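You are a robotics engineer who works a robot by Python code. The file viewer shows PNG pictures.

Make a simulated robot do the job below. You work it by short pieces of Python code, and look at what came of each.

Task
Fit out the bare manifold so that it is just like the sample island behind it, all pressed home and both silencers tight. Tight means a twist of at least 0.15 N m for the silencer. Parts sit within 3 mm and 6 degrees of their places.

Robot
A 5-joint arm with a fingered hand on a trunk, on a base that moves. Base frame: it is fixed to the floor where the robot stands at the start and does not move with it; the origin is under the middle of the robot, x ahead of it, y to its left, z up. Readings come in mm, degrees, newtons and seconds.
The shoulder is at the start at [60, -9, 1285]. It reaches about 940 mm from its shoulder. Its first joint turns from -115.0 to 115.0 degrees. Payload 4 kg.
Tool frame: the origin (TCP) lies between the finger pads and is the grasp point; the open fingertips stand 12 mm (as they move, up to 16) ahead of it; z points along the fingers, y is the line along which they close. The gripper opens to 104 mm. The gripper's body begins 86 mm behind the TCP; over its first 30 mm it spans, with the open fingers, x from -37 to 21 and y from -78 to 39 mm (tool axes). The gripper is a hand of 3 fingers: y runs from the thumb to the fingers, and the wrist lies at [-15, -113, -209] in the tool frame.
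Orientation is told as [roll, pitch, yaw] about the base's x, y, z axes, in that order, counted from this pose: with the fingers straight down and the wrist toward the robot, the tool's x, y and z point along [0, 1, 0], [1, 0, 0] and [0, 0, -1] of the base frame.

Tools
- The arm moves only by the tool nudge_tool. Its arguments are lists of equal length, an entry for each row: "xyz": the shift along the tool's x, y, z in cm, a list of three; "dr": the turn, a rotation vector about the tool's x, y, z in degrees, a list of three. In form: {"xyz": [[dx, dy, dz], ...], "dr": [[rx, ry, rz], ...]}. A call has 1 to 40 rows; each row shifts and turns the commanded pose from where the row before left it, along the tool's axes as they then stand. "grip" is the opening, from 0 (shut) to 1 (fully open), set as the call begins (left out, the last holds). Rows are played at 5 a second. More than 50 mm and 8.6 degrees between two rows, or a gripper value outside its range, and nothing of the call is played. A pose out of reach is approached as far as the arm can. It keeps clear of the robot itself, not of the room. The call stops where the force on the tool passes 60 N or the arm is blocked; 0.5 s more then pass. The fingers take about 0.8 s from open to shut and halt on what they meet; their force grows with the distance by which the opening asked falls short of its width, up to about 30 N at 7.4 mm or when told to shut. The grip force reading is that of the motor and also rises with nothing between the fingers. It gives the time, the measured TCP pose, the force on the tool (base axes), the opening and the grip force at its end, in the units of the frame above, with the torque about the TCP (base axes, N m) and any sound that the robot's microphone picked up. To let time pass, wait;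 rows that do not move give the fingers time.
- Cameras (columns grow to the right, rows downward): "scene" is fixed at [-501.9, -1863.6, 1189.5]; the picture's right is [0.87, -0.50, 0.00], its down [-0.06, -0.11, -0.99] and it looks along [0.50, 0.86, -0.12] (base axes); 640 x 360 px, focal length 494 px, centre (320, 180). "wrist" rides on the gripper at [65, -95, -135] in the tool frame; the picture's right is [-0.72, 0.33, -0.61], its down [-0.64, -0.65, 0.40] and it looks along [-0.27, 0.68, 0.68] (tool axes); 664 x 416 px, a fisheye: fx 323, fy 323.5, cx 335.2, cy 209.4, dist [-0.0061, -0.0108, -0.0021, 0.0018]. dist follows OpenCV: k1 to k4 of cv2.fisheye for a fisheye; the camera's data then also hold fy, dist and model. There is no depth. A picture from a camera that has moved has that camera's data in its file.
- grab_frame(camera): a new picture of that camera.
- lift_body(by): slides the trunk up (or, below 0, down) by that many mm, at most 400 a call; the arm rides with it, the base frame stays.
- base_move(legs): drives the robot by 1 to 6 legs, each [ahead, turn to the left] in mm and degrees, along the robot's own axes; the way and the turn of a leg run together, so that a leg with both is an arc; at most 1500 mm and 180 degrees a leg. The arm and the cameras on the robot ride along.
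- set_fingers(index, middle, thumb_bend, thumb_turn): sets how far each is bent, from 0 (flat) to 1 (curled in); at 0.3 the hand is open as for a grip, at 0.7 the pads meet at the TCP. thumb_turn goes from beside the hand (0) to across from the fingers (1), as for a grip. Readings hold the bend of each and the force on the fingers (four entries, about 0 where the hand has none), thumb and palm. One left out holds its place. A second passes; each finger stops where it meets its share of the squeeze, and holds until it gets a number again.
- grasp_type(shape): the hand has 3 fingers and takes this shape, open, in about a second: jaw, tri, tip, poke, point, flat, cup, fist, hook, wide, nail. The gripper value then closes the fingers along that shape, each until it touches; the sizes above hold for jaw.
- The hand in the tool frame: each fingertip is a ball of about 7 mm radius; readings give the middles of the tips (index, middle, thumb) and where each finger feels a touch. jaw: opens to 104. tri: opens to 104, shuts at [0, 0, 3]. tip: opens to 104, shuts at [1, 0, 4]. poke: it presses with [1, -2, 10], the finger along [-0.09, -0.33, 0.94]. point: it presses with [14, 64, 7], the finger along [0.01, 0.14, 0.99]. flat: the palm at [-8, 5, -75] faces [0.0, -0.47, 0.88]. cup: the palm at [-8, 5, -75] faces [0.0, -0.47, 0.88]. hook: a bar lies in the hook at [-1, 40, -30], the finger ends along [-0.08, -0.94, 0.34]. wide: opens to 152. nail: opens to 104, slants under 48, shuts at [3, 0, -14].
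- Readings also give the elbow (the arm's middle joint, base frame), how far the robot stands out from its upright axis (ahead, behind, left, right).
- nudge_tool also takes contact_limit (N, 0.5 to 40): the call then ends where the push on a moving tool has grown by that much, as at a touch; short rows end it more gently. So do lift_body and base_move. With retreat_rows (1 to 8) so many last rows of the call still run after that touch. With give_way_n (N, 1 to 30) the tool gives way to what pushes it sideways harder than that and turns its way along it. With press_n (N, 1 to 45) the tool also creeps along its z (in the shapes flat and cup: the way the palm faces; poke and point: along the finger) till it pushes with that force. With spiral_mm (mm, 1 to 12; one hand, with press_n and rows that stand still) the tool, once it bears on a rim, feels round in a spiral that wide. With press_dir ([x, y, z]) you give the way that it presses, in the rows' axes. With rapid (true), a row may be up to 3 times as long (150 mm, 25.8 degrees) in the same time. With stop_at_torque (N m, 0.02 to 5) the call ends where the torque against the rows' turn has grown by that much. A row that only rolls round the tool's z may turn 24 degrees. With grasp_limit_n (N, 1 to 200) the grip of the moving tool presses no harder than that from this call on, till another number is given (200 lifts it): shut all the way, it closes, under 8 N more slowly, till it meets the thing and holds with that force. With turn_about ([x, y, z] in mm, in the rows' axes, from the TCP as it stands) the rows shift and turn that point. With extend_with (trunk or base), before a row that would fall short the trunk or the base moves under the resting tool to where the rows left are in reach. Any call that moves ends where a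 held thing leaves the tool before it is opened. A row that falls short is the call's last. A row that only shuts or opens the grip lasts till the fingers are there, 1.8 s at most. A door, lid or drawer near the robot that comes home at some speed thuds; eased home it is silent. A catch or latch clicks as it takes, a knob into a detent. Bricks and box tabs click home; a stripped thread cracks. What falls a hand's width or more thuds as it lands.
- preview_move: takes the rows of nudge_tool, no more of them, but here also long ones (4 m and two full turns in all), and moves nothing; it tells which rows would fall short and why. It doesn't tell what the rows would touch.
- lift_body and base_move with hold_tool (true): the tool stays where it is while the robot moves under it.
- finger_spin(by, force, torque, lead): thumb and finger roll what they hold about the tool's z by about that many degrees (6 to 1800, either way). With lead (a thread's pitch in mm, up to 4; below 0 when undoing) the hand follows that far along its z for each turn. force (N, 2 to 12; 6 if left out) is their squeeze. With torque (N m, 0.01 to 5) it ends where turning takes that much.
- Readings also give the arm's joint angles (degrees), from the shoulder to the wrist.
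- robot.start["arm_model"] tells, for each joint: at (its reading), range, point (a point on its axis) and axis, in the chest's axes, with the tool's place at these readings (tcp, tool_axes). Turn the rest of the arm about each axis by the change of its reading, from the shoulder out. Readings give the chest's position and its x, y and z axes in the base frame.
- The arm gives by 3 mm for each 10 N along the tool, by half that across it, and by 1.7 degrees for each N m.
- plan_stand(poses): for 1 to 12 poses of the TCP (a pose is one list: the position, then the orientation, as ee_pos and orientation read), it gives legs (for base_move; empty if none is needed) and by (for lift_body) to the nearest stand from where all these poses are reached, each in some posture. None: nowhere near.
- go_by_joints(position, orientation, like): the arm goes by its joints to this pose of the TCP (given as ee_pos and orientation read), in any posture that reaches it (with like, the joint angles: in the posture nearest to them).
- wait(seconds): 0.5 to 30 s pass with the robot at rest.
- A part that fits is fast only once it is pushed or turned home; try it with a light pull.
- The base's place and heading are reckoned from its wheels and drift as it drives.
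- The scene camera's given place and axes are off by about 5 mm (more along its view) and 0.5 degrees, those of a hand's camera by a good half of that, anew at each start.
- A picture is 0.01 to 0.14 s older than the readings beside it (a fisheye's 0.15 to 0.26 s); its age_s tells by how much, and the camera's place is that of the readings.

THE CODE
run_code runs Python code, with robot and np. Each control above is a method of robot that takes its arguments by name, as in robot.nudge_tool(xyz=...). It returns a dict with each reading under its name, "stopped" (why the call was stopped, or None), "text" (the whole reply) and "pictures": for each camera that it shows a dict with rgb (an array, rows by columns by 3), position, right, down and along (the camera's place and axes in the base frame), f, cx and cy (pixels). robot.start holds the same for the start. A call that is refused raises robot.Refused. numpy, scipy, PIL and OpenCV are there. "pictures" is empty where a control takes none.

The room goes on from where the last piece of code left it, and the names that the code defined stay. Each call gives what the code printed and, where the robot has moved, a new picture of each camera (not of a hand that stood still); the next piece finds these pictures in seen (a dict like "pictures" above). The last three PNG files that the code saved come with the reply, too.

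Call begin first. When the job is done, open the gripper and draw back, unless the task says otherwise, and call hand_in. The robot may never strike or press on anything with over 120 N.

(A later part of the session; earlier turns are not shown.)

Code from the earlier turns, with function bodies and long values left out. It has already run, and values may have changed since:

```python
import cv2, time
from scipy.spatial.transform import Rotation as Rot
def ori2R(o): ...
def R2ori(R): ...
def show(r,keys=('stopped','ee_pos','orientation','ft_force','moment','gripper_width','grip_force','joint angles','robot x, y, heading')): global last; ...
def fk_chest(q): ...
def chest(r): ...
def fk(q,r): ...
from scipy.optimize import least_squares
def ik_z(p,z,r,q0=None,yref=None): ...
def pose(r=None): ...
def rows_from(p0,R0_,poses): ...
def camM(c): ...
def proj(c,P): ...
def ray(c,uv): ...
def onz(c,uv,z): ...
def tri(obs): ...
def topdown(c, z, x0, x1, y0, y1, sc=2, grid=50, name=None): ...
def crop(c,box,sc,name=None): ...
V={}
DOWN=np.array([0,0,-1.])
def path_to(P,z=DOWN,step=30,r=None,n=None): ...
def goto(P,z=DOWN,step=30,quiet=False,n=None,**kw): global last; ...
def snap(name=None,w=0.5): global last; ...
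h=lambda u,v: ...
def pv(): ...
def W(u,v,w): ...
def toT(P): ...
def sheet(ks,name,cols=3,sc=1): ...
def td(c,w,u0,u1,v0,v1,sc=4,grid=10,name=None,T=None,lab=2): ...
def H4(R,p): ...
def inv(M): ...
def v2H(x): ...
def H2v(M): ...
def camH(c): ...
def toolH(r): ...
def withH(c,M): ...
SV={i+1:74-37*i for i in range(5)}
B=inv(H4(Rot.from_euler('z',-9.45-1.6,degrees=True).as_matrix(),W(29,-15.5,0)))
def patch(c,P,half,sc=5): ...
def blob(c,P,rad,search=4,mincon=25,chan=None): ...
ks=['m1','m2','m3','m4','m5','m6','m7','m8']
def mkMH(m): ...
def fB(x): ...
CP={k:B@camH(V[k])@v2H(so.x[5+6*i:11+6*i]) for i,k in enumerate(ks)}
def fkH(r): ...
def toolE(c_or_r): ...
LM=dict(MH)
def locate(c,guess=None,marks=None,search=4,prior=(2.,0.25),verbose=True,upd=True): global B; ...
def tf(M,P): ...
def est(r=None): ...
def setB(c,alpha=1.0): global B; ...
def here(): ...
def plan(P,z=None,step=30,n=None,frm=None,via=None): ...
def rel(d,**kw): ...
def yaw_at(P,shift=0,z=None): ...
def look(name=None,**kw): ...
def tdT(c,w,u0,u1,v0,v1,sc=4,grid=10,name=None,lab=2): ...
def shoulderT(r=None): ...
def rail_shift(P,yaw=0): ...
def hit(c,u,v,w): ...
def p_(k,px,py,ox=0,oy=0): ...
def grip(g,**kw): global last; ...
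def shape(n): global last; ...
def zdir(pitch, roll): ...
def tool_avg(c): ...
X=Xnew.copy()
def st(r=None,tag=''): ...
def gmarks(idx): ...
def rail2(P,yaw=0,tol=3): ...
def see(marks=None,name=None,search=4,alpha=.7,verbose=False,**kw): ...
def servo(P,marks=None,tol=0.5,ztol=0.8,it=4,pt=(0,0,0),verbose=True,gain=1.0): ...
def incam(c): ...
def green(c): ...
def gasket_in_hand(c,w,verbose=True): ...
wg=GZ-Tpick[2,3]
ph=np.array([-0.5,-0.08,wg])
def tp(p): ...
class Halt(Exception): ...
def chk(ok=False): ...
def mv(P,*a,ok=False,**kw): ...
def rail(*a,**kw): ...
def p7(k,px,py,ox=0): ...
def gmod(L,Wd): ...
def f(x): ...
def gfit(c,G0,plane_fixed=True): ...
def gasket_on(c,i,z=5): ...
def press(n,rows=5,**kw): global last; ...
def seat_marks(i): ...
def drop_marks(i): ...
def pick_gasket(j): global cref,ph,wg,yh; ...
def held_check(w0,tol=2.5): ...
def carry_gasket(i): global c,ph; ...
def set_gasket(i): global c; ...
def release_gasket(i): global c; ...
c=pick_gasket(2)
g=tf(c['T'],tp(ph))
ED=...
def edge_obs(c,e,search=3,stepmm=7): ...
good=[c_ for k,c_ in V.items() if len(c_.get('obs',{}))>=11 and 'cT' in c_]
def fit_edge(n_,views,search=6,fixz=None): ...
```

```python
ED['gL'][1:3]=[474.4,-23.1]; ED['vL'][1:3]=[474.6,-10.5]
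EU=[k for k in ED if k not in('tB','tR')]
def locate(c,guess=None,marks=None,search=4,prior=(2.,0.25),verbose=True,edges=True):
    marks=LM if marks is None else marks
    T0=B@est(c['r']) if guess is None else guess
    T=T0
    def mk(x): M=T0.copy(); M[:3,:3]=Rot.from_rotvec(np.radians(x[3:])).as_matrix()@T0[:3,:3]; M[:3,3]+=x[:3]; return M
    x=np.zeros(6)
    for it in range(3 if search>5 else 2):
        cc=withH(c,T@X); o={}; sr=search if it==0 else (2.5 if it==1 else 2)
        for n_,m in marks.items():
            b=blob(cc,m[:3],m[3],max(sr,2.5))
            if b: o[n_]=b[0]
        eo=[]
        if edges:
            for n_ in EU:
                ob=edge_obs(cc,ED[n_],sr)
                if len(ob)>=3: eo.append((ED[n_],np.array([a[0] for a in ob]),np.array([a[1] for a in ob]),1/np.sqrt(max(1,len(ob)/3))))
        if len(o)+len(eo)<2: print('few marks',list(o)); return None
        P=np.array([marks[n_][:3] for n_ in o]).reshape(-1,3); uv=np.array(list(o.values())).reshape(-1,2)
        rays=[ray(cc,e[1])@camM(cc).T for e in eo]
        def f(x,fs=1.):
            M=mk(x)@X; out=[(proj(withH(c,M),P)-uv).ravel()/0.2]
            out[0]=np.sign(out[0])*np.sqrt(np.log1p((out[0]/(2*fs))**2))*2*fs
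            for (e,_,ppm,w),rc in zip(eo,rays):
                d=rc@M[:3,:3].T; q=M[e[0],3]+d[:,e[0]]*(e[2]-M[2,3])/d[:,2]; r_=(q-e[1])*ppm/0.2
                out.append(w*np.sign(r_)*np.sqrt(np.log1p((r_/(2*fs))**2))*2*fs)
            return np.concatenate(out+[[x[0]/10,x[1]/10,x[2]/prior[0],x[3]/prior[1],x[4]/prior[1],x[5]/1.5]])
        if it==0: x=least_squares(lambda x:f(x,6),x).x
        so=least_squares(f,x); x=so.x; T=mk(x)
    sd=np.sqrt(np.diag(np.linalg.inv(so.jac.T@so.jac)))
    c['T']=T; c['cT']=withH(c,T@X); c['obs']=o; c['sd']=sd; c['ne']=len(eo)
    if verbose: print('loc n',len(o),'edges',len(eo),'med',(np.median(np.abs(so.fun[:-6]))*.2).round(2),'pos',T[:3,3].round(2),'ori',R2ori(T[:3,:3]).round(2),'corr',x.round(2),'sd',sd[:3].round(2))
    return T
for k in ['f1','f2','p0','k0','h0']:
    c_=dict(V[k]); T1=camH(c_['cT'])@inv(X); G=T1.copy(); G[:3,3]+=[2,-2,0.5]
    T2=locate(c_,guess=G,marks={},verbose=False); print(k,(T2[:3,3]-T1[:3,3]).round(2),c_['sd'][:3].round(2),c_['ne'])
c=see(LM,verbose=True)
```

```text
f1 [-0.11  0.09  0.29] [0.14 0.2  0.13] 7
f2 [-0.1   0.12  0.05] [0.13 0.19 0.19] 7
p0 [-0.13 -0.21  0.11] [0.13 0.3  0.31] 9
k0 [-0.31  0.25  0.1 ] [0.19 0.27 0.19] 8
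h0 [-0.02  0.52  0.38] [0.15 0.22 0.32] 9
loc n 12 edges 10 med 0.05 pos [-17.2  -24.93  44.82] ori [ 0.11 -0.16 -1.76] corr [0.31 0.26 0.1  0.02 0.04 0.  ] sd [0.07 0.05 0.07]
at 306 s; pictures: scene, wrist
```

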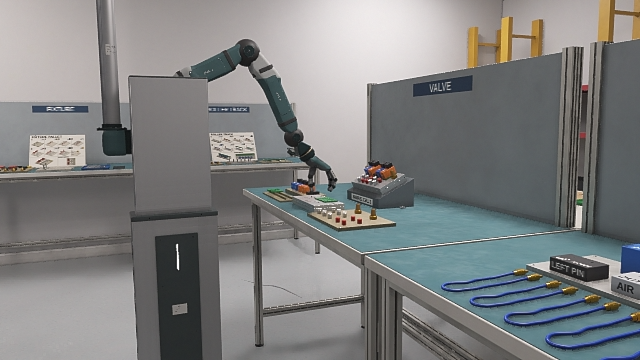

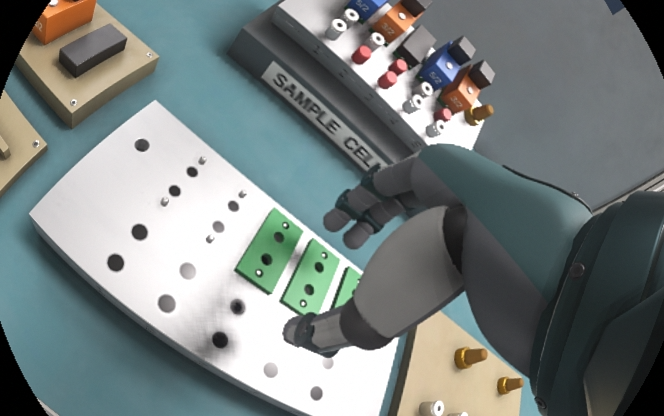

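```python
def finish_gasket(i):
    p2,_=gasket_in_hand(c,wg,False); g=tf(c['T'],tp(p2)); print('gasket now',g.round(2))
    if abs(g[0])<0.9 and abs(g[1]-SV[i])<0.9 and c['T'][2,3]<12.6: release_gasket(i)
    else: crop(c,(220,190,400,350),6,'a.png')
c=pick_gasket(4); carry_gasket(2); set_gasket(2); finish_gasket(2)
```

```text
loc n 3 edges 6 med 0.04 pos [-83.58 437.46  34.31] ori [-0.31 -0.46 -0.45] corr [ 2.72 -6.3  -1.63 -0.61 -0.16 -0.5 ] sd [0.14 0.17 0.37]
at pick [-85.16 442.56  -6.42] [-0.37 -0.54  0.41]
 pos [-85.2 442.2  -6.3] ori [ 0.1 -0.2  0.4] F [ 0.  -0.2  0.1] w 51.9 gf 5.5 ff [2.4, 2.9, 0.0, 0.0, 5.1, 0.1]  {'touch': [[9.1, 26.9, 3.6], [-9.2, 26.4, 3.9], [1.1, -29.6, 2.6]]}
in hand [[-10.0, -10.69, 0.19], [10.0, 9.55, -0.2], [21.5, 21.54, -0.52]] centre -0.52 -0.02 yaw -1.25 scale 1.022
 pos [-83.  443.   28.7] ori [ 0.1 -0.2  0.5] F [-0.6  0.4 -0.1] w 51.6 gf 5.9 ff [2.5, 2.9, 0.0, 0.0, 5.3, 0.0]  {'touch': [[9.0, 27.6, 3.8], [-8.7, 26.7, 4.1], [-0.5, -29.4, 3.0]]}
in hand [[-10.0, -10.91, 0.78], [10.0, 9.34, -0.03], [21.5, 21.43, -0.46]] centre -0.72 0.38 yaw -2.2 scale 1.026
loc n 5 edges 9 med 0.03 pos [ 1.19 37.97 31.77] ori [ 0.02 -0.25  1.29] corr [ 0.34  2.71  2.82 -0.07 -0.06  0.2 ] sd [0.07 0.06 0.08]
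shift 4.8
in hand [[-10.0, -10.93, 0.48], [10.0, 9.19, 0.3], [21.5, 21.33, 0.05]] centre -0.8 0.37 yaw -0.74 scale 1.022
  servo n 6 err [ 0.4  -0.03 -1.28] ori [-0.05 -0.33  1.25]
  servo n 6 err [ 0.41 -0.04 -0.97] ori [-0.05 -0.32  1.26]
  servo n 6 err [ 0.08 -0.05  0.48] ori [-0.05 -0.31  1.26]
 pos [ 0.9 37.2 14.3] ori [ 0.1 -0.2  1.3] F [-0.2  0.   0.2] w 51.2 gf 6.4 ff [2.6, 3.2, 0.0, 0.0, 5.6, 0.1]  {'touch': [[9.3, 26.7, 3.8], [-8.9, 25.9, 4.2], [0.6, -28.7, 3.5]]}
e [  0.04  -0.77 -10.54]
 pos [ 0.5 37.7 11.6] ori [ 0.1 -0.3  1.3] F [-0.6 -0.3  0.1] w 51.2 gf 5.9 ff [3.2, 3.0, 0.0, 0.1, 5.6, 0.1] STOP stopped in row 1: the force on the tool changed by as much as was asked; the commanded pos {'touch': [[10.0, 27.4, 5.2], [-9.2, 26.0, 4.1], [0.4, -29.2, 3.2]]}
TCP [ 0.74 37.74 11.41] gasket [-0.05 37.95  9.92] [-0.03 -0.4   1.28]
in hand [[-10.0, -10.99, 0.45], [10.0, 9.18, -0.01], [21.5, 20.96, -0.45]] centre -0.88 0.2 yaw -1.58 scale 1.014
 pos [ 0.5 37.7 11.5] ori [ 0.1 -0.3  1.3] F [-0.1 -0.2  0.4] w 51.0 gf 5.7 ff [3.3, 3.4, 0.0, 0.1, 5.9, 0.0]  {'touch': [[9.6, 28.8, 5.6], [-9.5, 26.0, 3.6], [-0.4, -28.9, 3.3]]}
gasket now [-0.13 37.92  9.92]
at 337 s; pictures: scene, wrist, a.png
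```

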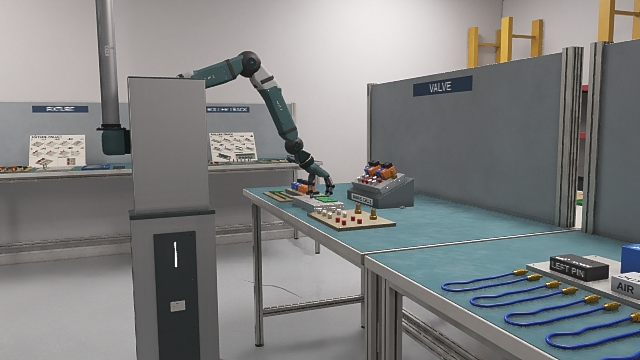

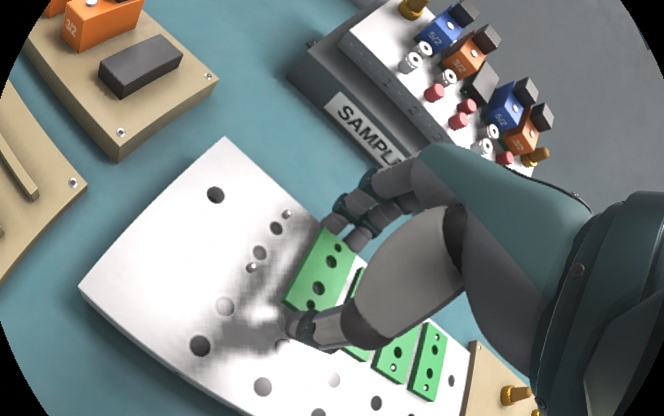

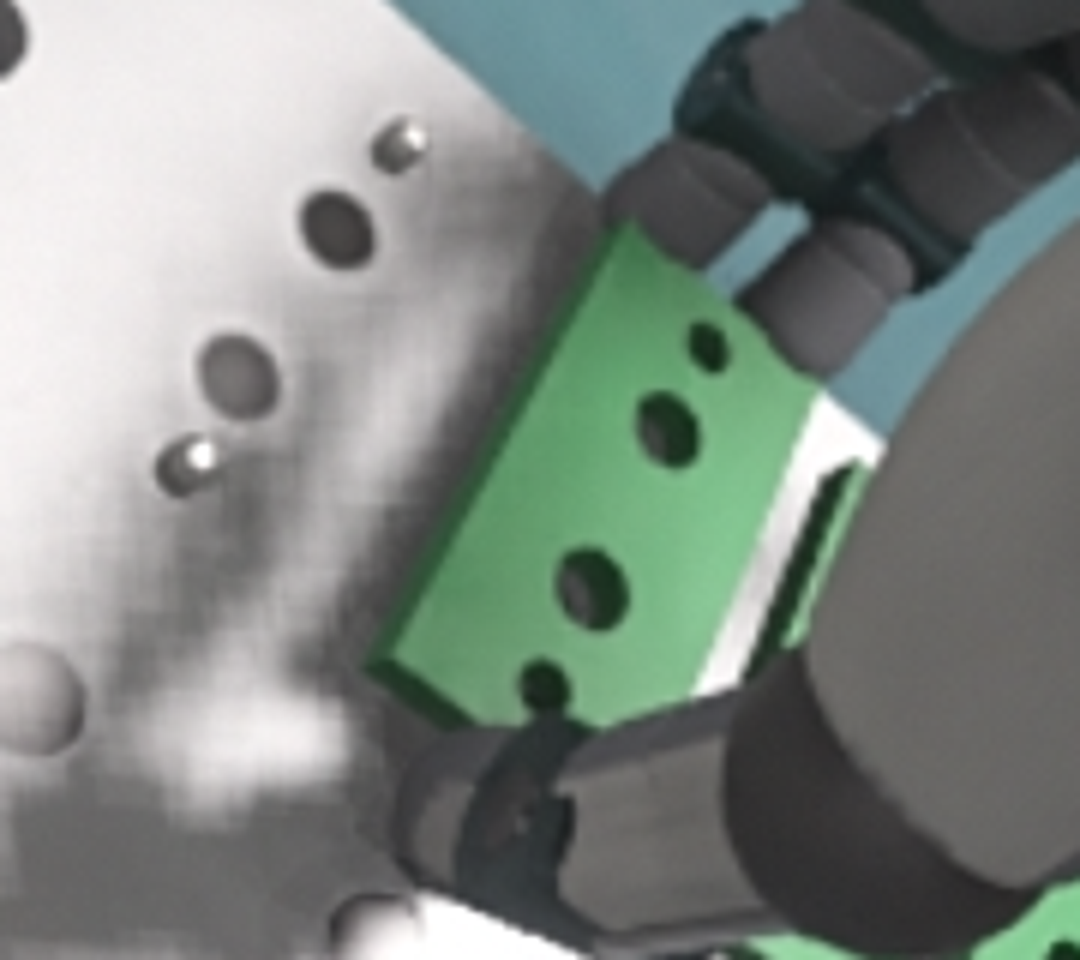

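```python
rel([0,-1.1,0.4]); c=see(LM); print(c['T'][:3,3].round(2)); st(); finish_gasket(2)
```

```text
[ 0.74 37.66 11.42]
 pos [ 0.6 37.6 11.5] ori [ 0.1 -0.3  1.3] F [-0.5  0.1  0.3] w 51.1 gf 6.2 ff [2.8, 3.1, 0.0, 0.1, 5.6, 0.1]  {'touch': [[10.1, 27.3, 6.4], [-8.3, 27.4, 3.8], [-1.7, -30.5, 3.2]]}
gasket now [ 0.18 37.56  9.94]
loc n 10 edges 10 med 0.04 pos [-13.28  10.88  45.99] ori [ 0.08 -0.15 -1.21] corr [ 0.08 -1.05  0.77 -0.02 -0.05  0.01] sd [0.07 0.05 0.07]
[[0.22, -0.13], [0.18, -0.21]]
at 341 s; pictures: scene, wrist, a.png
```

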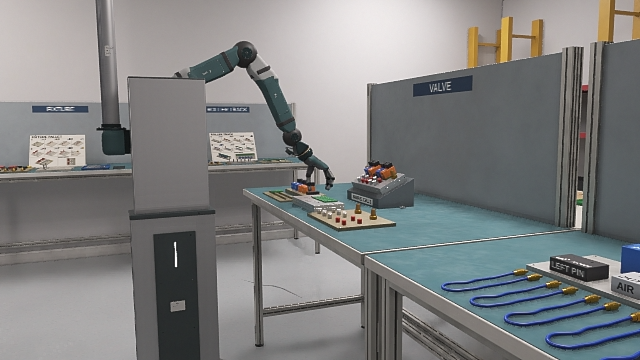

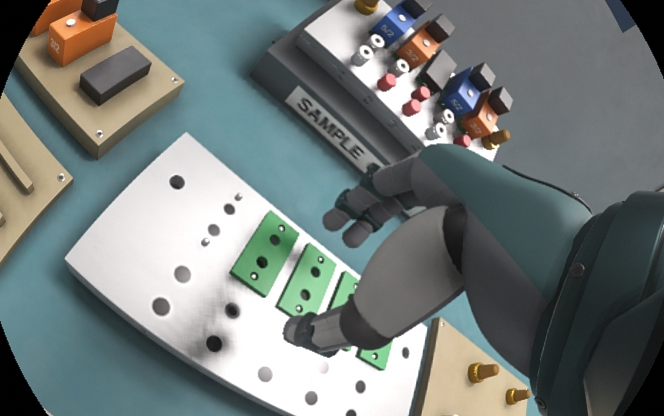

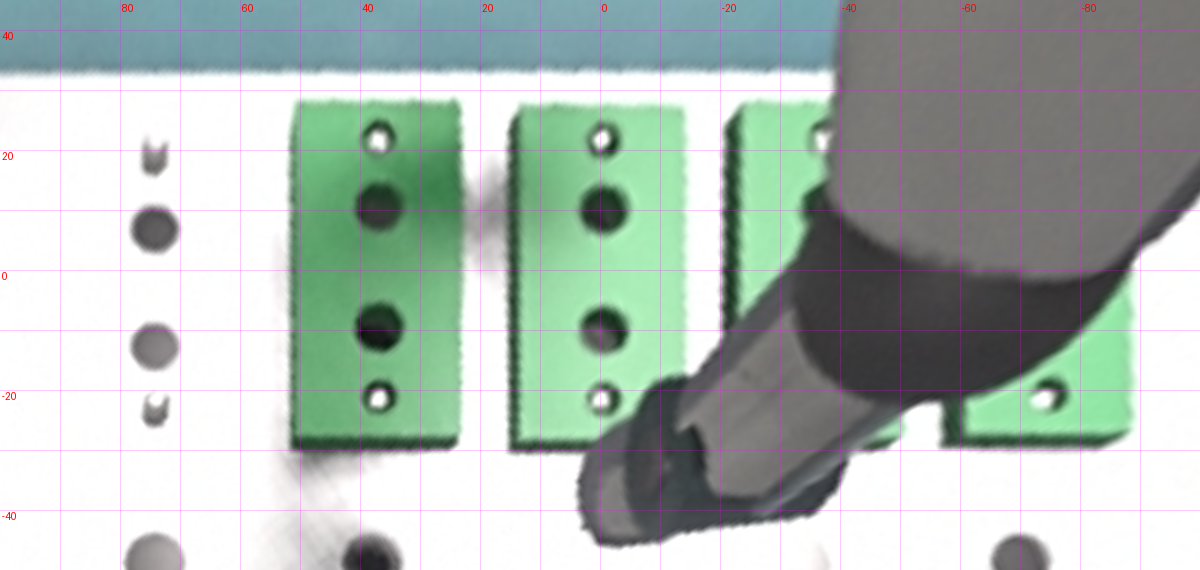

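```python
c=pick_gasket(3); carry_gasket(1); set_gasket(1); finish_gasket(1)
```

```text
loc n 8 edges 8 med 0.06 pos [-84.03 375.17  31.7 ] ori [-0.03 -0.59 -0.93] corr [ 0.13 -5.68 -2.69 -0.33 -0.28 -0.22] sd [0.09 0.07 0.15]
at pick [-83.58 380.13  -5.53] [-0.2  -0.68 -0.27]
 pos [-83.7 380.1  -5.5] ori [ 0.1 -0.3 -0.3] F [0.1 0.2 0.2] w 52.2 gf 6.2 ff [2.4, 3.4, 0.0, 0.0, 5.8, 0.0]  {'touch': [[8.1, 27.9, 4.2], [-8.1, 27.9, 3.8], [-0.3, -28.2, 2.8]]}
in hand [[-10.0, -9.85, -0.17], [10.0, 10.37, -0.18], [21.5, 22.15, -0.19]] centre 0.28 -0.18 yaw -0.03 scale 1.015
 pos [-83.3 380.   30.4] ori [ 0.1 -0.3 -0.3] F [-0.7 -0.6  0.3] w 51.5 gf 6.2 ff [2.8, 3.3, 0.1, 0.0, 6.0, 0.0]  {'touch': [[9.2, 27.9, 4.0], [-7.7, 28.1, 3.7], [-0.3, -28.7, 3.0]]}
in hand [[-10.0, -10.02, 0.06], [10.0, 10.21, -0.09], [21.5, 22.09, -0.2]] centre 0.13 -0.02 yaw -0.45 scale 1.018
 pos [-81.6 206.8  28.7] ori [ 0.  -0.3 -0.6] F [1.  0.2 0.9] w 46.7 gf 0.0 ff [0.0, 0.1, 0.1, 0.0, 0.0, 0.0] STOP stopped in leg 1: the held thing left the tool; the commanded pose is now the measured one 
Traceback (most recent call last):
  File "code54", line 2, in <module>
    c=pick_gasket(3); carry_gasket(1); set_gasket(1); finish_gasket(1)
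                      ~~~~~~~~~~~~^^^
  File "code46", line 7, in carry_gasket
    rail([0,SV[i],20],-yh); held_check(w0)
    ~~~~^^^^^^^^^^^^^^^^^^
  File "code36", line 10, in rail
    sh=_rail(*a,**kw); chk(); return sh
                       ~~~^^
  File "code36", line 4, in chk
    if last['stopped'] and not ok: raise Halt(last['stopped'])
                                   ^^^^^^^^^^^^^^^^^^^^^^^^^^^
Halt: stopped in leg 1: the held thing left the tool; the commanded pose is now the measured one
at 359 s; pictures: scene, wrist
```

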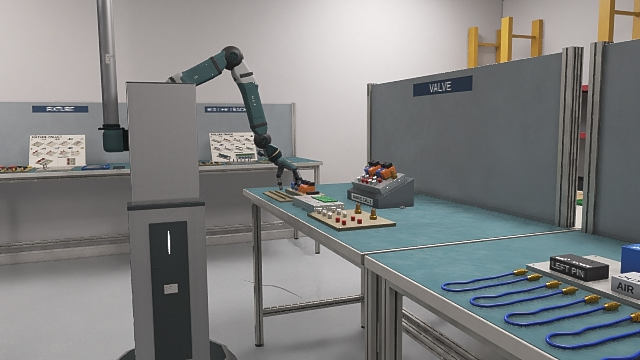

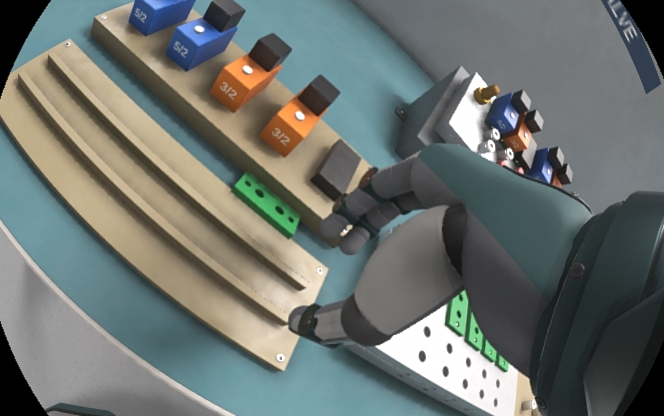

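```python
last=robot.wait(seconds=1); st()
rel([0,0,20]); grip(0.67)
c=see({},'d0',search=9,alpha=1,verbose=True)
mv([-90,225,50]); see({},'d1',verbose=True)
mv([20,200,85]); see({},'d2',verbose=True)
mv([60,200,90]); see({},'d3',verbose=True)
def around(c,P,r=60,sc=5):
    u_,v_=proj(c['cT'],np.array(P,float)); return crop(c,(int(u_-r),int(v_-r),int(u_+r),int(v_+r)),sc)
sheet([around(V[k],[-25,255,-20]) for k in ['d0','d1','d2','d3']],'a.png',2)
```

```text
pos [-82.3 207.3  28.8] ori [ 0.1 -0.3 -0.6] F [ 0.2  0.  -0.1] w 46.7 gf 0.0 ff [0.0, 0.1, 0.1, 0.0, 0.1, 0.1]  
loc n 0 edges 9 med 0.02 pos [-81.31 206.78  49.08] ori [ 0.01 -0.35 -0.43] corr [-0.19 -0.08  0.43 -0.09 -0.05  0.14] sd [0.13 0.3  0.31]
loc n 0 edges 9 med 0.02 pos [-89.87 225.99  51.69] ori [-0.09 -0.33  1.55] corr [ 0.02  0.51  0.24 -0.09 -0.04 -0.02] sd [0.14 0.33 0.25]
loc n 0 edges 7 med 0.02 pos [ 18.4  199.68  85.56] ori [-0.31 -0.17 -1.03] corr [ 0.12  0.62  0.92 -0.21  0.34 -0.09] sd [0.23 0.35 0.4 ]
loc n 0 edges 6 med 0.05 pos [ 60.35 200.9   90.32] ori [-0.33 -0.23 -1.02] corr [ 0.76  0.05  0.   -0.33  0.17 -0.12] sd [0.35 0.46 0.39]
at 366 s; pictures: scene, wrist, a.png
```

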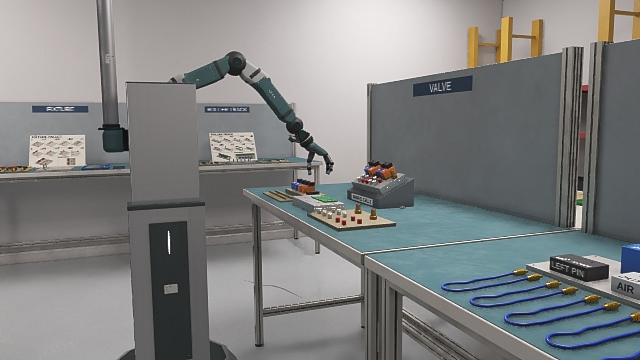

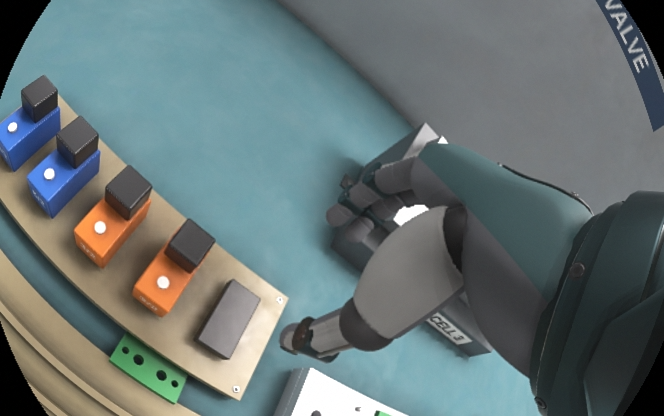

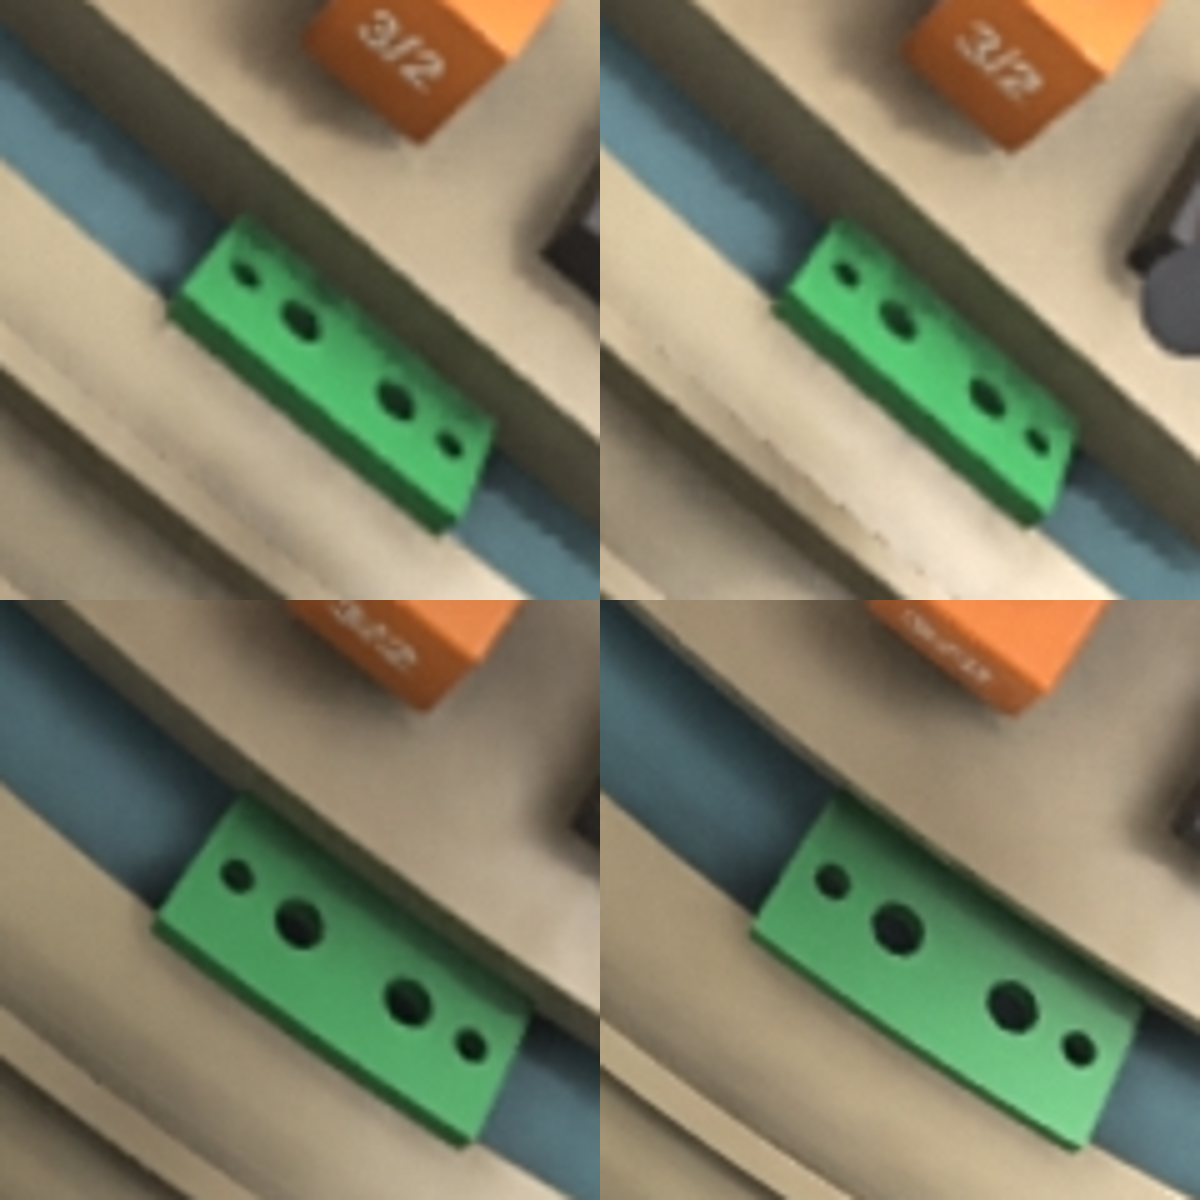

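```python
def ar2px(c,P,px,py,r=60,sc=5):
    u_,v_=proj(c['cT'],np.array(P,float)); return (int(u_-r)+(px+.5)/sc-.5,int(v_-r)+(py+.5)/sc-.5)
pts={'d0':[(240,213),(497,421),(167,302),(456,520),(245,273),(301,322),(396,401),(450,444)],
'd1':[(838-600,218),(1078-600,419),(775-600,297),(1044-600,516),(846-600,272),(897-600,320),(988-600,397),(1037-600,441)],
'd2':[(242,790-600),(536,1005-600),(155,918-600),(475,1138-600),(237,875-600),(299,923-600),(409,1002-600),(470,1045-600)],
'd3':[(835-600,793-600),(1146-600,1001-600),(752-600,928-600),(1084-600,1147-600),(832-600,881-600),(897-600,928-600),(1012-600,1007-600),(1079-600,1048-600)]}
mod=np.array([[13.8,28.1,0],[13.8,-28.1,0],[-13.8,28.1,0],[-13.8,-28.1,0],[0,21.5,0],[0,10,0],[0,-10,0],[0,-21.5,0]])
def f(x): return np.concatenate([(proj(V[k]['cT'],tf(v2H(x),mod))-np.array([ar2px(V[k],[-25,255,-20],*p) for p in ps_])).ravel() for k,ps_ in pts.items()])
so=least_squares(f,[-27,255,-22,0,20,0]); print(so.x.round(2),np.sqrt(np.mean(so.fun**2))); Gp=v2H(so.x)
print(tf(Gp,np.r_[mod[:4],mod[:4]-[0,0,5]]).round(1))
```

```text
[-2.8440e+01  2.4412e+02 -2.0680e+01 -1.6500e+00  1.6320e+01  9.0000e-02] 0.5796775830157319
[[-15.4 272.2 -25.3]
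 [-15.  216.  -23.8]
 [-41.8 272.2 -17.6]
 [-41.5 216.1 -16. ]
 [-16.8 272.  -30.1]
 [-16.4 215.9 -28.6]
 [-43.2 272.1 -22.4]
 [-42.9 215.9 -20.8]]
at 366 s; pictures: none, as the robot has not moved
```

```python
mv([-60,200,90]); grip(0.5)
log=[]
t0=time.time()
for i in range(24):
    d=[6,-6,40,-40,150,-150][i%6]
    last=robot.base_move(legs=[[d,0]])
    log.append((last['clock'],d,last['gripper_width'],last['grip_force'],np.array(last['fingertips'])[[0,2]].ravel().tolist(),last['stopped']))
for l in log: print(l)
print(time.time()-t0)
```

```text
(369.6, 6, 51.6, 0.0, [8.8, 33.3, 3.7, 0.7, -33.9, 3.0], None)
(370.5, -6, 51.6, 0.0, [8.8, 33.3, 3.7, 0.7, -33.9, 3.0], None)
(371.6, 40, 51.6, 0.0, [8.8, 33.3, 3.7, 0.7, -33.9, 3.0], None)
(372.8, -40, 51.6, 0.0, [8.8, 33.3, 3.7, 0.7, -33.9, 3.0], None)
(374.5, 150, 51.6, 0.0, [8.8, 33.3, 3.7, 0.7, -33.9, 3.0], None)
(376.2, -150, 51.6, 0.1, [8.8, 33.3, 3.7, 0.7, -33.9, 3.0], None)
(376.8, 6, 51.6, 0.0, [8.8, 33.3, 3.7, 0.7, -33.9, 3.0], None)
(377.5, -6, 51.6, 0.0, [8.8, 33.3, 3.7, 0.7, -33.9, 3.0], None)
(378.9, 40, 51.6, 0.0, [8.8, 33.3, 3.7, 0.7, -33.9, 3.0], None)
(380.0, -40, 51.6, 0.1, [8.8, 33.3, 3.7, 0.7, -33.9, 3.0], None)
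(381.7, 150, 51.6, 0.0, [8.8, 33.3, 3.7, 0.7, -33.9, 3.0], None)
(383.4, -150, 51.6, 0.1, [8.8, 33.3, 3.7, 0.7, -33.9, 3.0], None)
(384.2, 6, 51.6, 0.1, [8.8, 33.3, 3.7, 0.7, -33.9, 3.0], None)
(384.8, -6, 51.6, 0.0, [8.8, 33.3, 3.7, 0.7, -33.9, 3.0], None)
(386.2, 40, 51.6, 0.1, [8.8, 33.3, 3.7, 0.7, -33.9, 3.0], None)
(387.4, -40, 51.6, 0.0, [8.8, 33.3, 3.7, 0.7, -33.9, 3.0], None)
(389.0, 150, 51.6, 0.0, [8.8, 33.3, 3.7, 0.7, -33.9, 3.0], None)
(390.7, -150, 51.6, 0.0, [8.8, 33.3, 3.7, 0.7, -33.9, 3.0], None)
(391.3, 6, 51.6, 0.0, [8.8, 33.3, 3.7, 0.7, -33.9, 3.0], None)
(392.0, -6, 51.6, 0.1, [8.8, 33.3, 3.7, 0.7, -33.9, 3.0], None)
(393.4, 40, 51.6, 0.0, [8.8, 33.3, 3.7, 0.7, -33.9, 3.0], None)
(394.7, -40, 51.6, 0.0, [8.8, 33.3, 3.7, 0.7, -33.9, 3.0], None)
(396.4, 150, 51.6, 0.0, [8.8, 33.3, 3.7, 0.7, -33.9, 3.0], None)
(398.1, -150, 51.6, 0.0, [8.8, 33.3, 3.7, 0.7, -33.9, 3.0], None)
34.691805362701416
at 398 s; pictures: scene, wrist
```

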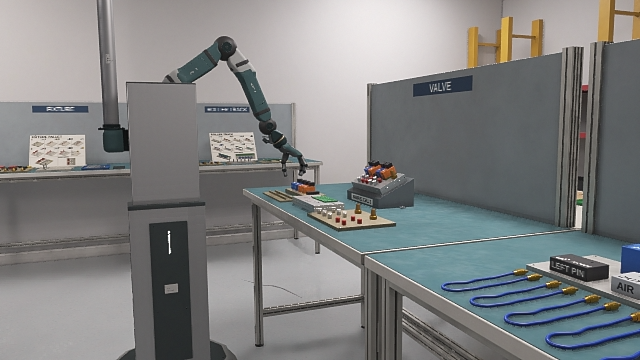

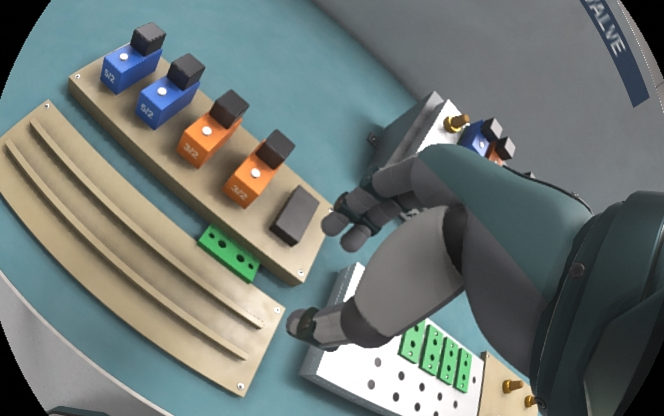

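```python
shape('poke'); print(last['fingertips'])
print(rail([-30,345,0]))
mv([-35,230,80],z=zdir(18,0)); c=see({},search=9,alpha=1,verbose=True)
tip=np.array([1.5,2,4.2])
def tip_to(P,pt=None,**kw):
    pt=tip if pt is None else pt
    M=here(); return rel(np.array(P,float)-tf(M,pt),**kw)
tip_to([-30,198,20]); c=servo([-30,198,10],{},tol=1,ztol=2,pt=tip); print(last['fingertips'],last['joint angles'])
crop(c,(0,0,664,416),2,'a.png')
```

```text
[[0.8, 7.8, 5.5], [-8.6, -3.2, -41.6], [11.6, 1.7, -37.9]]
128.9747367787866
loc n 0 edges 7 med 0.04 pos [-35.17 225.38  79.14] ori [  4.72 -17.55 -17.11] corr [-0.71 -5.04  1.24 -0.3   0.25 -0.64] sd [0.2 0.5 0.3]
  servo n 0 err [ -1.19   1.36 -11.26] ori [  6.06 -17.05 -20.86]
  servo n 0 err [-0.02 -0.92 -0.48] ori [  6.07 -17.04 -20.77]
[[1.7, 0.9, 3.2], [-8.8, -3.0, -46.9], [5.4, -2.7, -40.5]] [105.6, 62.5, 0.0, 107.0, 0.0, -44.1, 7.5]
at 407 s; pictures: scene, wrist, a.png
```

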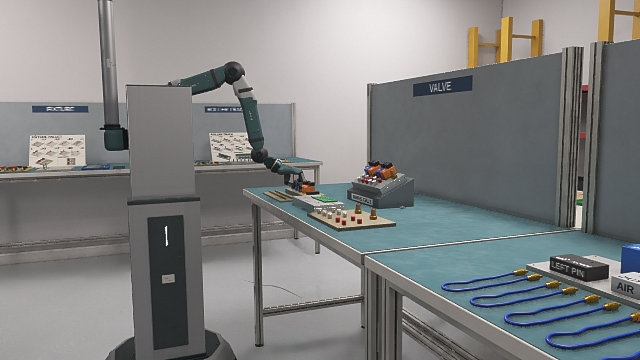

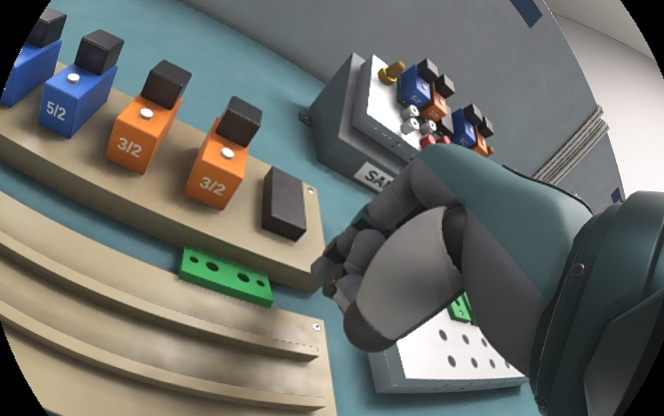

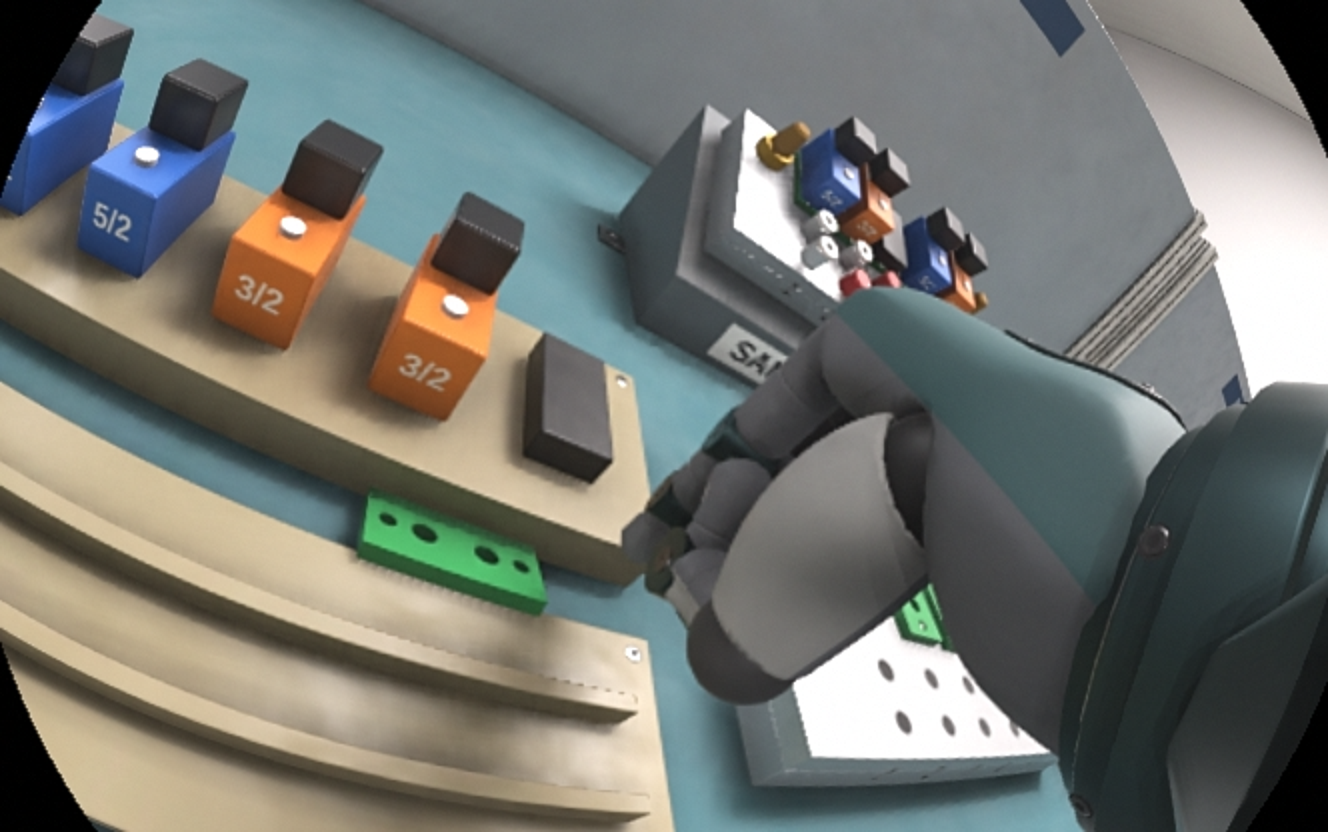

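```python
tip=np.array([1.7,0.9,3.4])
c=servo([-29.5,198,-12],{},tol=.7,ztol=2,pt=tip)
rel([0,0,-14],step=1.5,contact_limit=2.5,ok=True); st()
c=see({}); zt=tf(c['T'],last['fingertips'][0]); print(zt.round(2))
rel([0,0,1.6]); c=see({}); print(tf(c['T'],tip).round(2)); st()
ZP=zt[2]+1.2
tip_to([-29.5,250,ZP],step=4,contact_limit=4,ok=True); st()
c=see({},verbose=True); print(tf(c['T'],tip).round(2))
tdT(c,-20,-100,20,170,480,4,name='a.png')
```

```text
servo n 0 err [  1.66  -1.21 -22.69] ori [  6.12 -17.05 -20.77]
  servo n 0 err [ 0.45  0.55 -0.45] ori [  5.88 -17.09 -20.94]
 pos [-32.3 196.9 -20.9] ori [  6.3 -17.2 -20.8] F [0.6 0.1 0.8] w 0.0 gf 0.0 ff [0.9, 0.0, 0.0, 0.1, 0.0, 0.0] STOP stopped in row 10: the force on the tool changed by as much as was asked; the commanded po {'touch': [[-0.3, 0.4, 9.9], None, None]}
 pos [-32.3 196.8 -20.9] ori [  6.3 -17.2 -20.8] F [0.6 0.1 0.8] w 0.0 gf 0.0 ff [0.9, 0.0, 0.0, 0.1, 0.0, 0.0] STOP stopped in row 10: the force on the tool changed by as much as was asked; the commanded po {'touch': [[-0.3, 0.4, 9.9], None, None]}
[-30.05 198.45 -23.49]
[-29.84 198.3  -21.79]
 pos [-32.2 196.8 -18.9] ori [  6.3 -17.2 -20.9] F [ 0.1 -0.2 -0. ] w 0.0 gf 0.2 ff [0.1, 0.0, 0.1, 0.0, 0.0, 0.0]  
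 pos [-31.8 249.4 -19.9] ori [  4.2 -17.8 -13.6] F [0.7 0.4 0.2] w 0.0 gf 0.0 ff [0.1, 0.0, 0.1, 0.0, 0.0, 0.0]  
loc n 0 edges 7 med 0.06 pos [-31.99 250.54 -19.99] ori [  3.63 -17.67 -13.75] corr [-0.59  1.18 -0.57 -0.5   0.26 -0.21] sd [0.11 0.31 0.1 ]
[-29.73 251.95 -22.85]
at 416 s; pictures: scene, wrist, a.png
```

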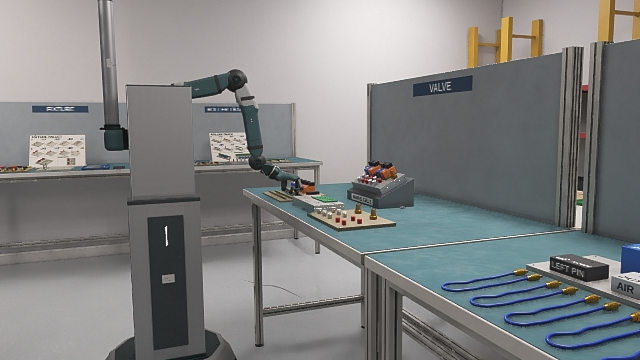

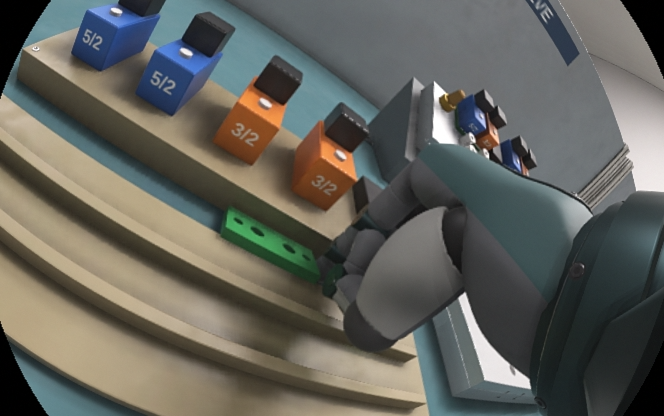

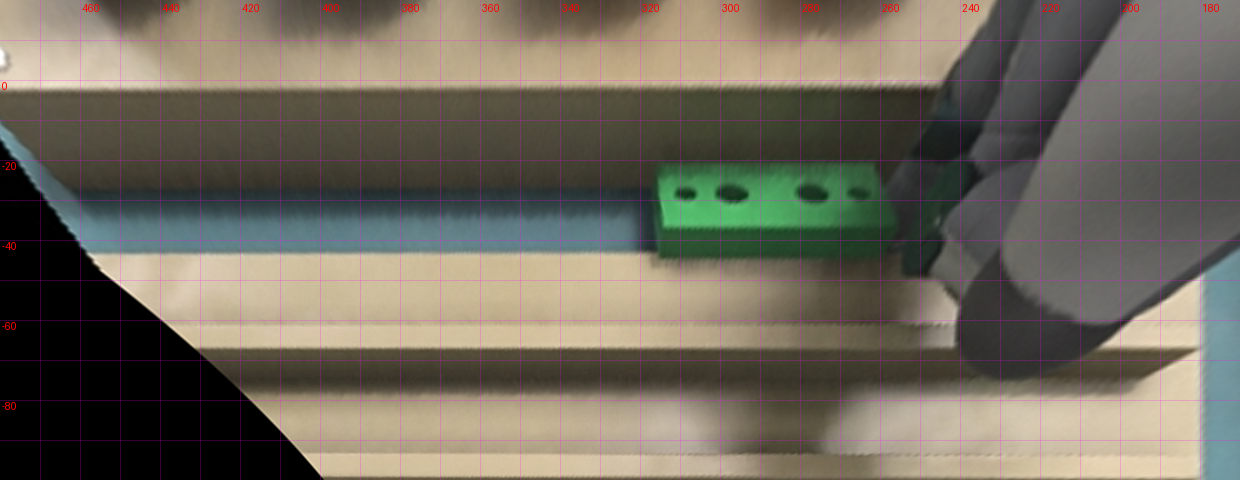

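```python
ims=[]
for v in (300,350,400,440):
    tip_to([-29.5,v,-22.0],step=5,contact_limit=4); c=see({},alpha=.5); print(tf(c['T'],tip).round(2),c.get('sd',np.zeros(3))[:3].round(2)); st()
    ims.append(crop(c,(140,130,400,340),2))
sheet(ims,'a.png',2)
```

```text
[-30.79 297.78 -24.47] [0.11 0.25 0.07]
 pos [-33.5 297.6 -21.3] ori [  2.  -18.   -6.6] F [-0.1 -0.1  0.1] w 0.0 gf 0.1 ff [0.2, 0.0, 0.0, 0.0, 0.0, 0.0]  
[-29.23 348.75 -22.61] [0.11 0.15 0.12]
 pos [-31.6 348.  -19.2] ori [ -0.4 -18.    1. ] F [-0.1  0.2 -0.1] w 0.0 gf 0.2 ff [0.1, 0.1, 0.1, 0.0, 0.0, 0.0]  
[-28.38 398.83 -22.39] [0.23 0.08 0.21]
 pos [-30.7 397.7 -19.5] ori [ -2.5 -18.1   8. ] F [0.  0.3 0. ] w 0.0 gf 0.0 ff [0.2, 0.1, 0.0, 0.1, 0.0, 0.0]  
[-28.4  438.74 -21.21] [0.32 0.07 0.28]
 pos [-30.1 437.  -18.2] ori [ -4.5 -17.4  14. ] F [ 0.5 -0.2  0.1] w 0.0 gf 0.1 ff [0.1, 0.0, 0.1, 0.1, 0.0, 0.0]
at 429 s; pictures: scene, wrist, a.png
```

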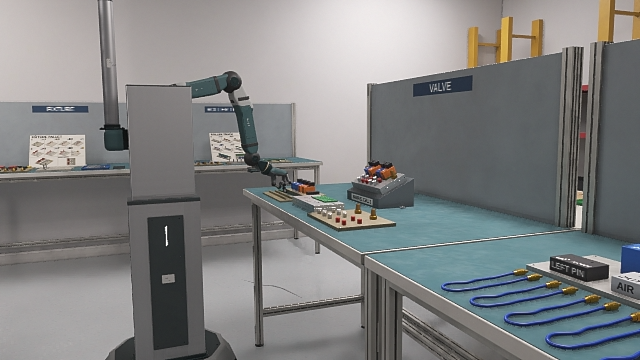

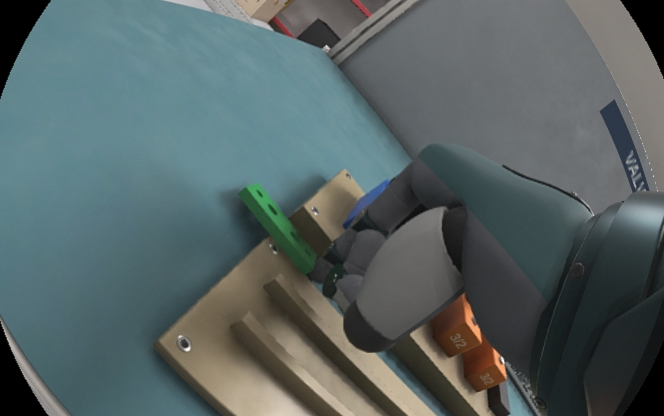

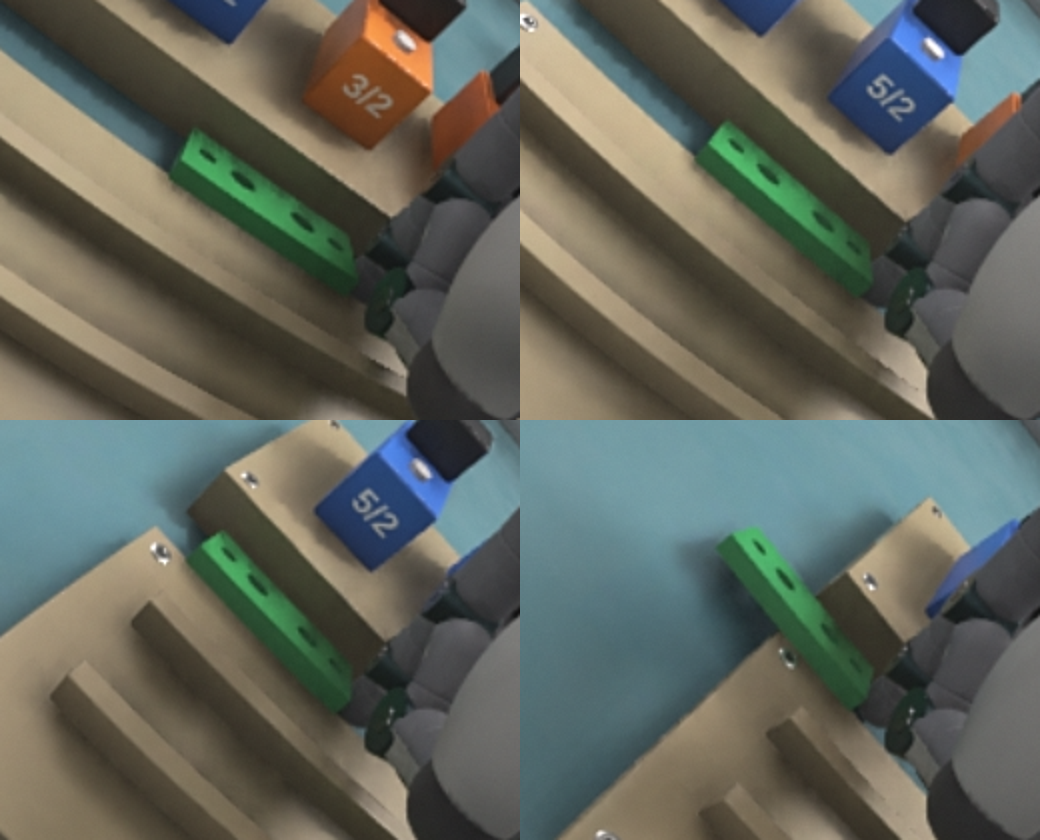

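```python
tip_to([-29,465,-22.3],step=4,contact_limit=4); c=see({},alpha=.3); i1=crop(c,(140,130,400,340),2)
tip_to([-29,490,-22.5],step=4,contact_limit=4); c=look(); i2=crop(c,(140,130,400,340),2); st()
rel([0,-8,0]); rel([0,0,75],step=10)
mv([-40,440,60],z=DOWN); c=see({},'e0',verbose=True)
sheet([i1,i2],'a.png',2)
tdT(c,-25.5,-140,60,440,640,5,name='b.png')
```

```text
pos [-31.7 488.1 -20.1] ori [ -6.4 -17.   21. ] F [-0.1  0.2  0.1] w 0.0 gf 0.1 ff [0.1, 0.0, 0.0, 0.0, 0.0, 0.0]  
loc n 0 edges 6 med 0.04 pos [-38.74 440.04  59.36] ori [-0.26 -0.15 10.04] corr [ 0.06 -0.32 -0.51 -0.18  0.12  0.01] sd [0.16 0.17 0.3 ]
at 439 s; pictures: scene, wrist, a.png, b.png
```

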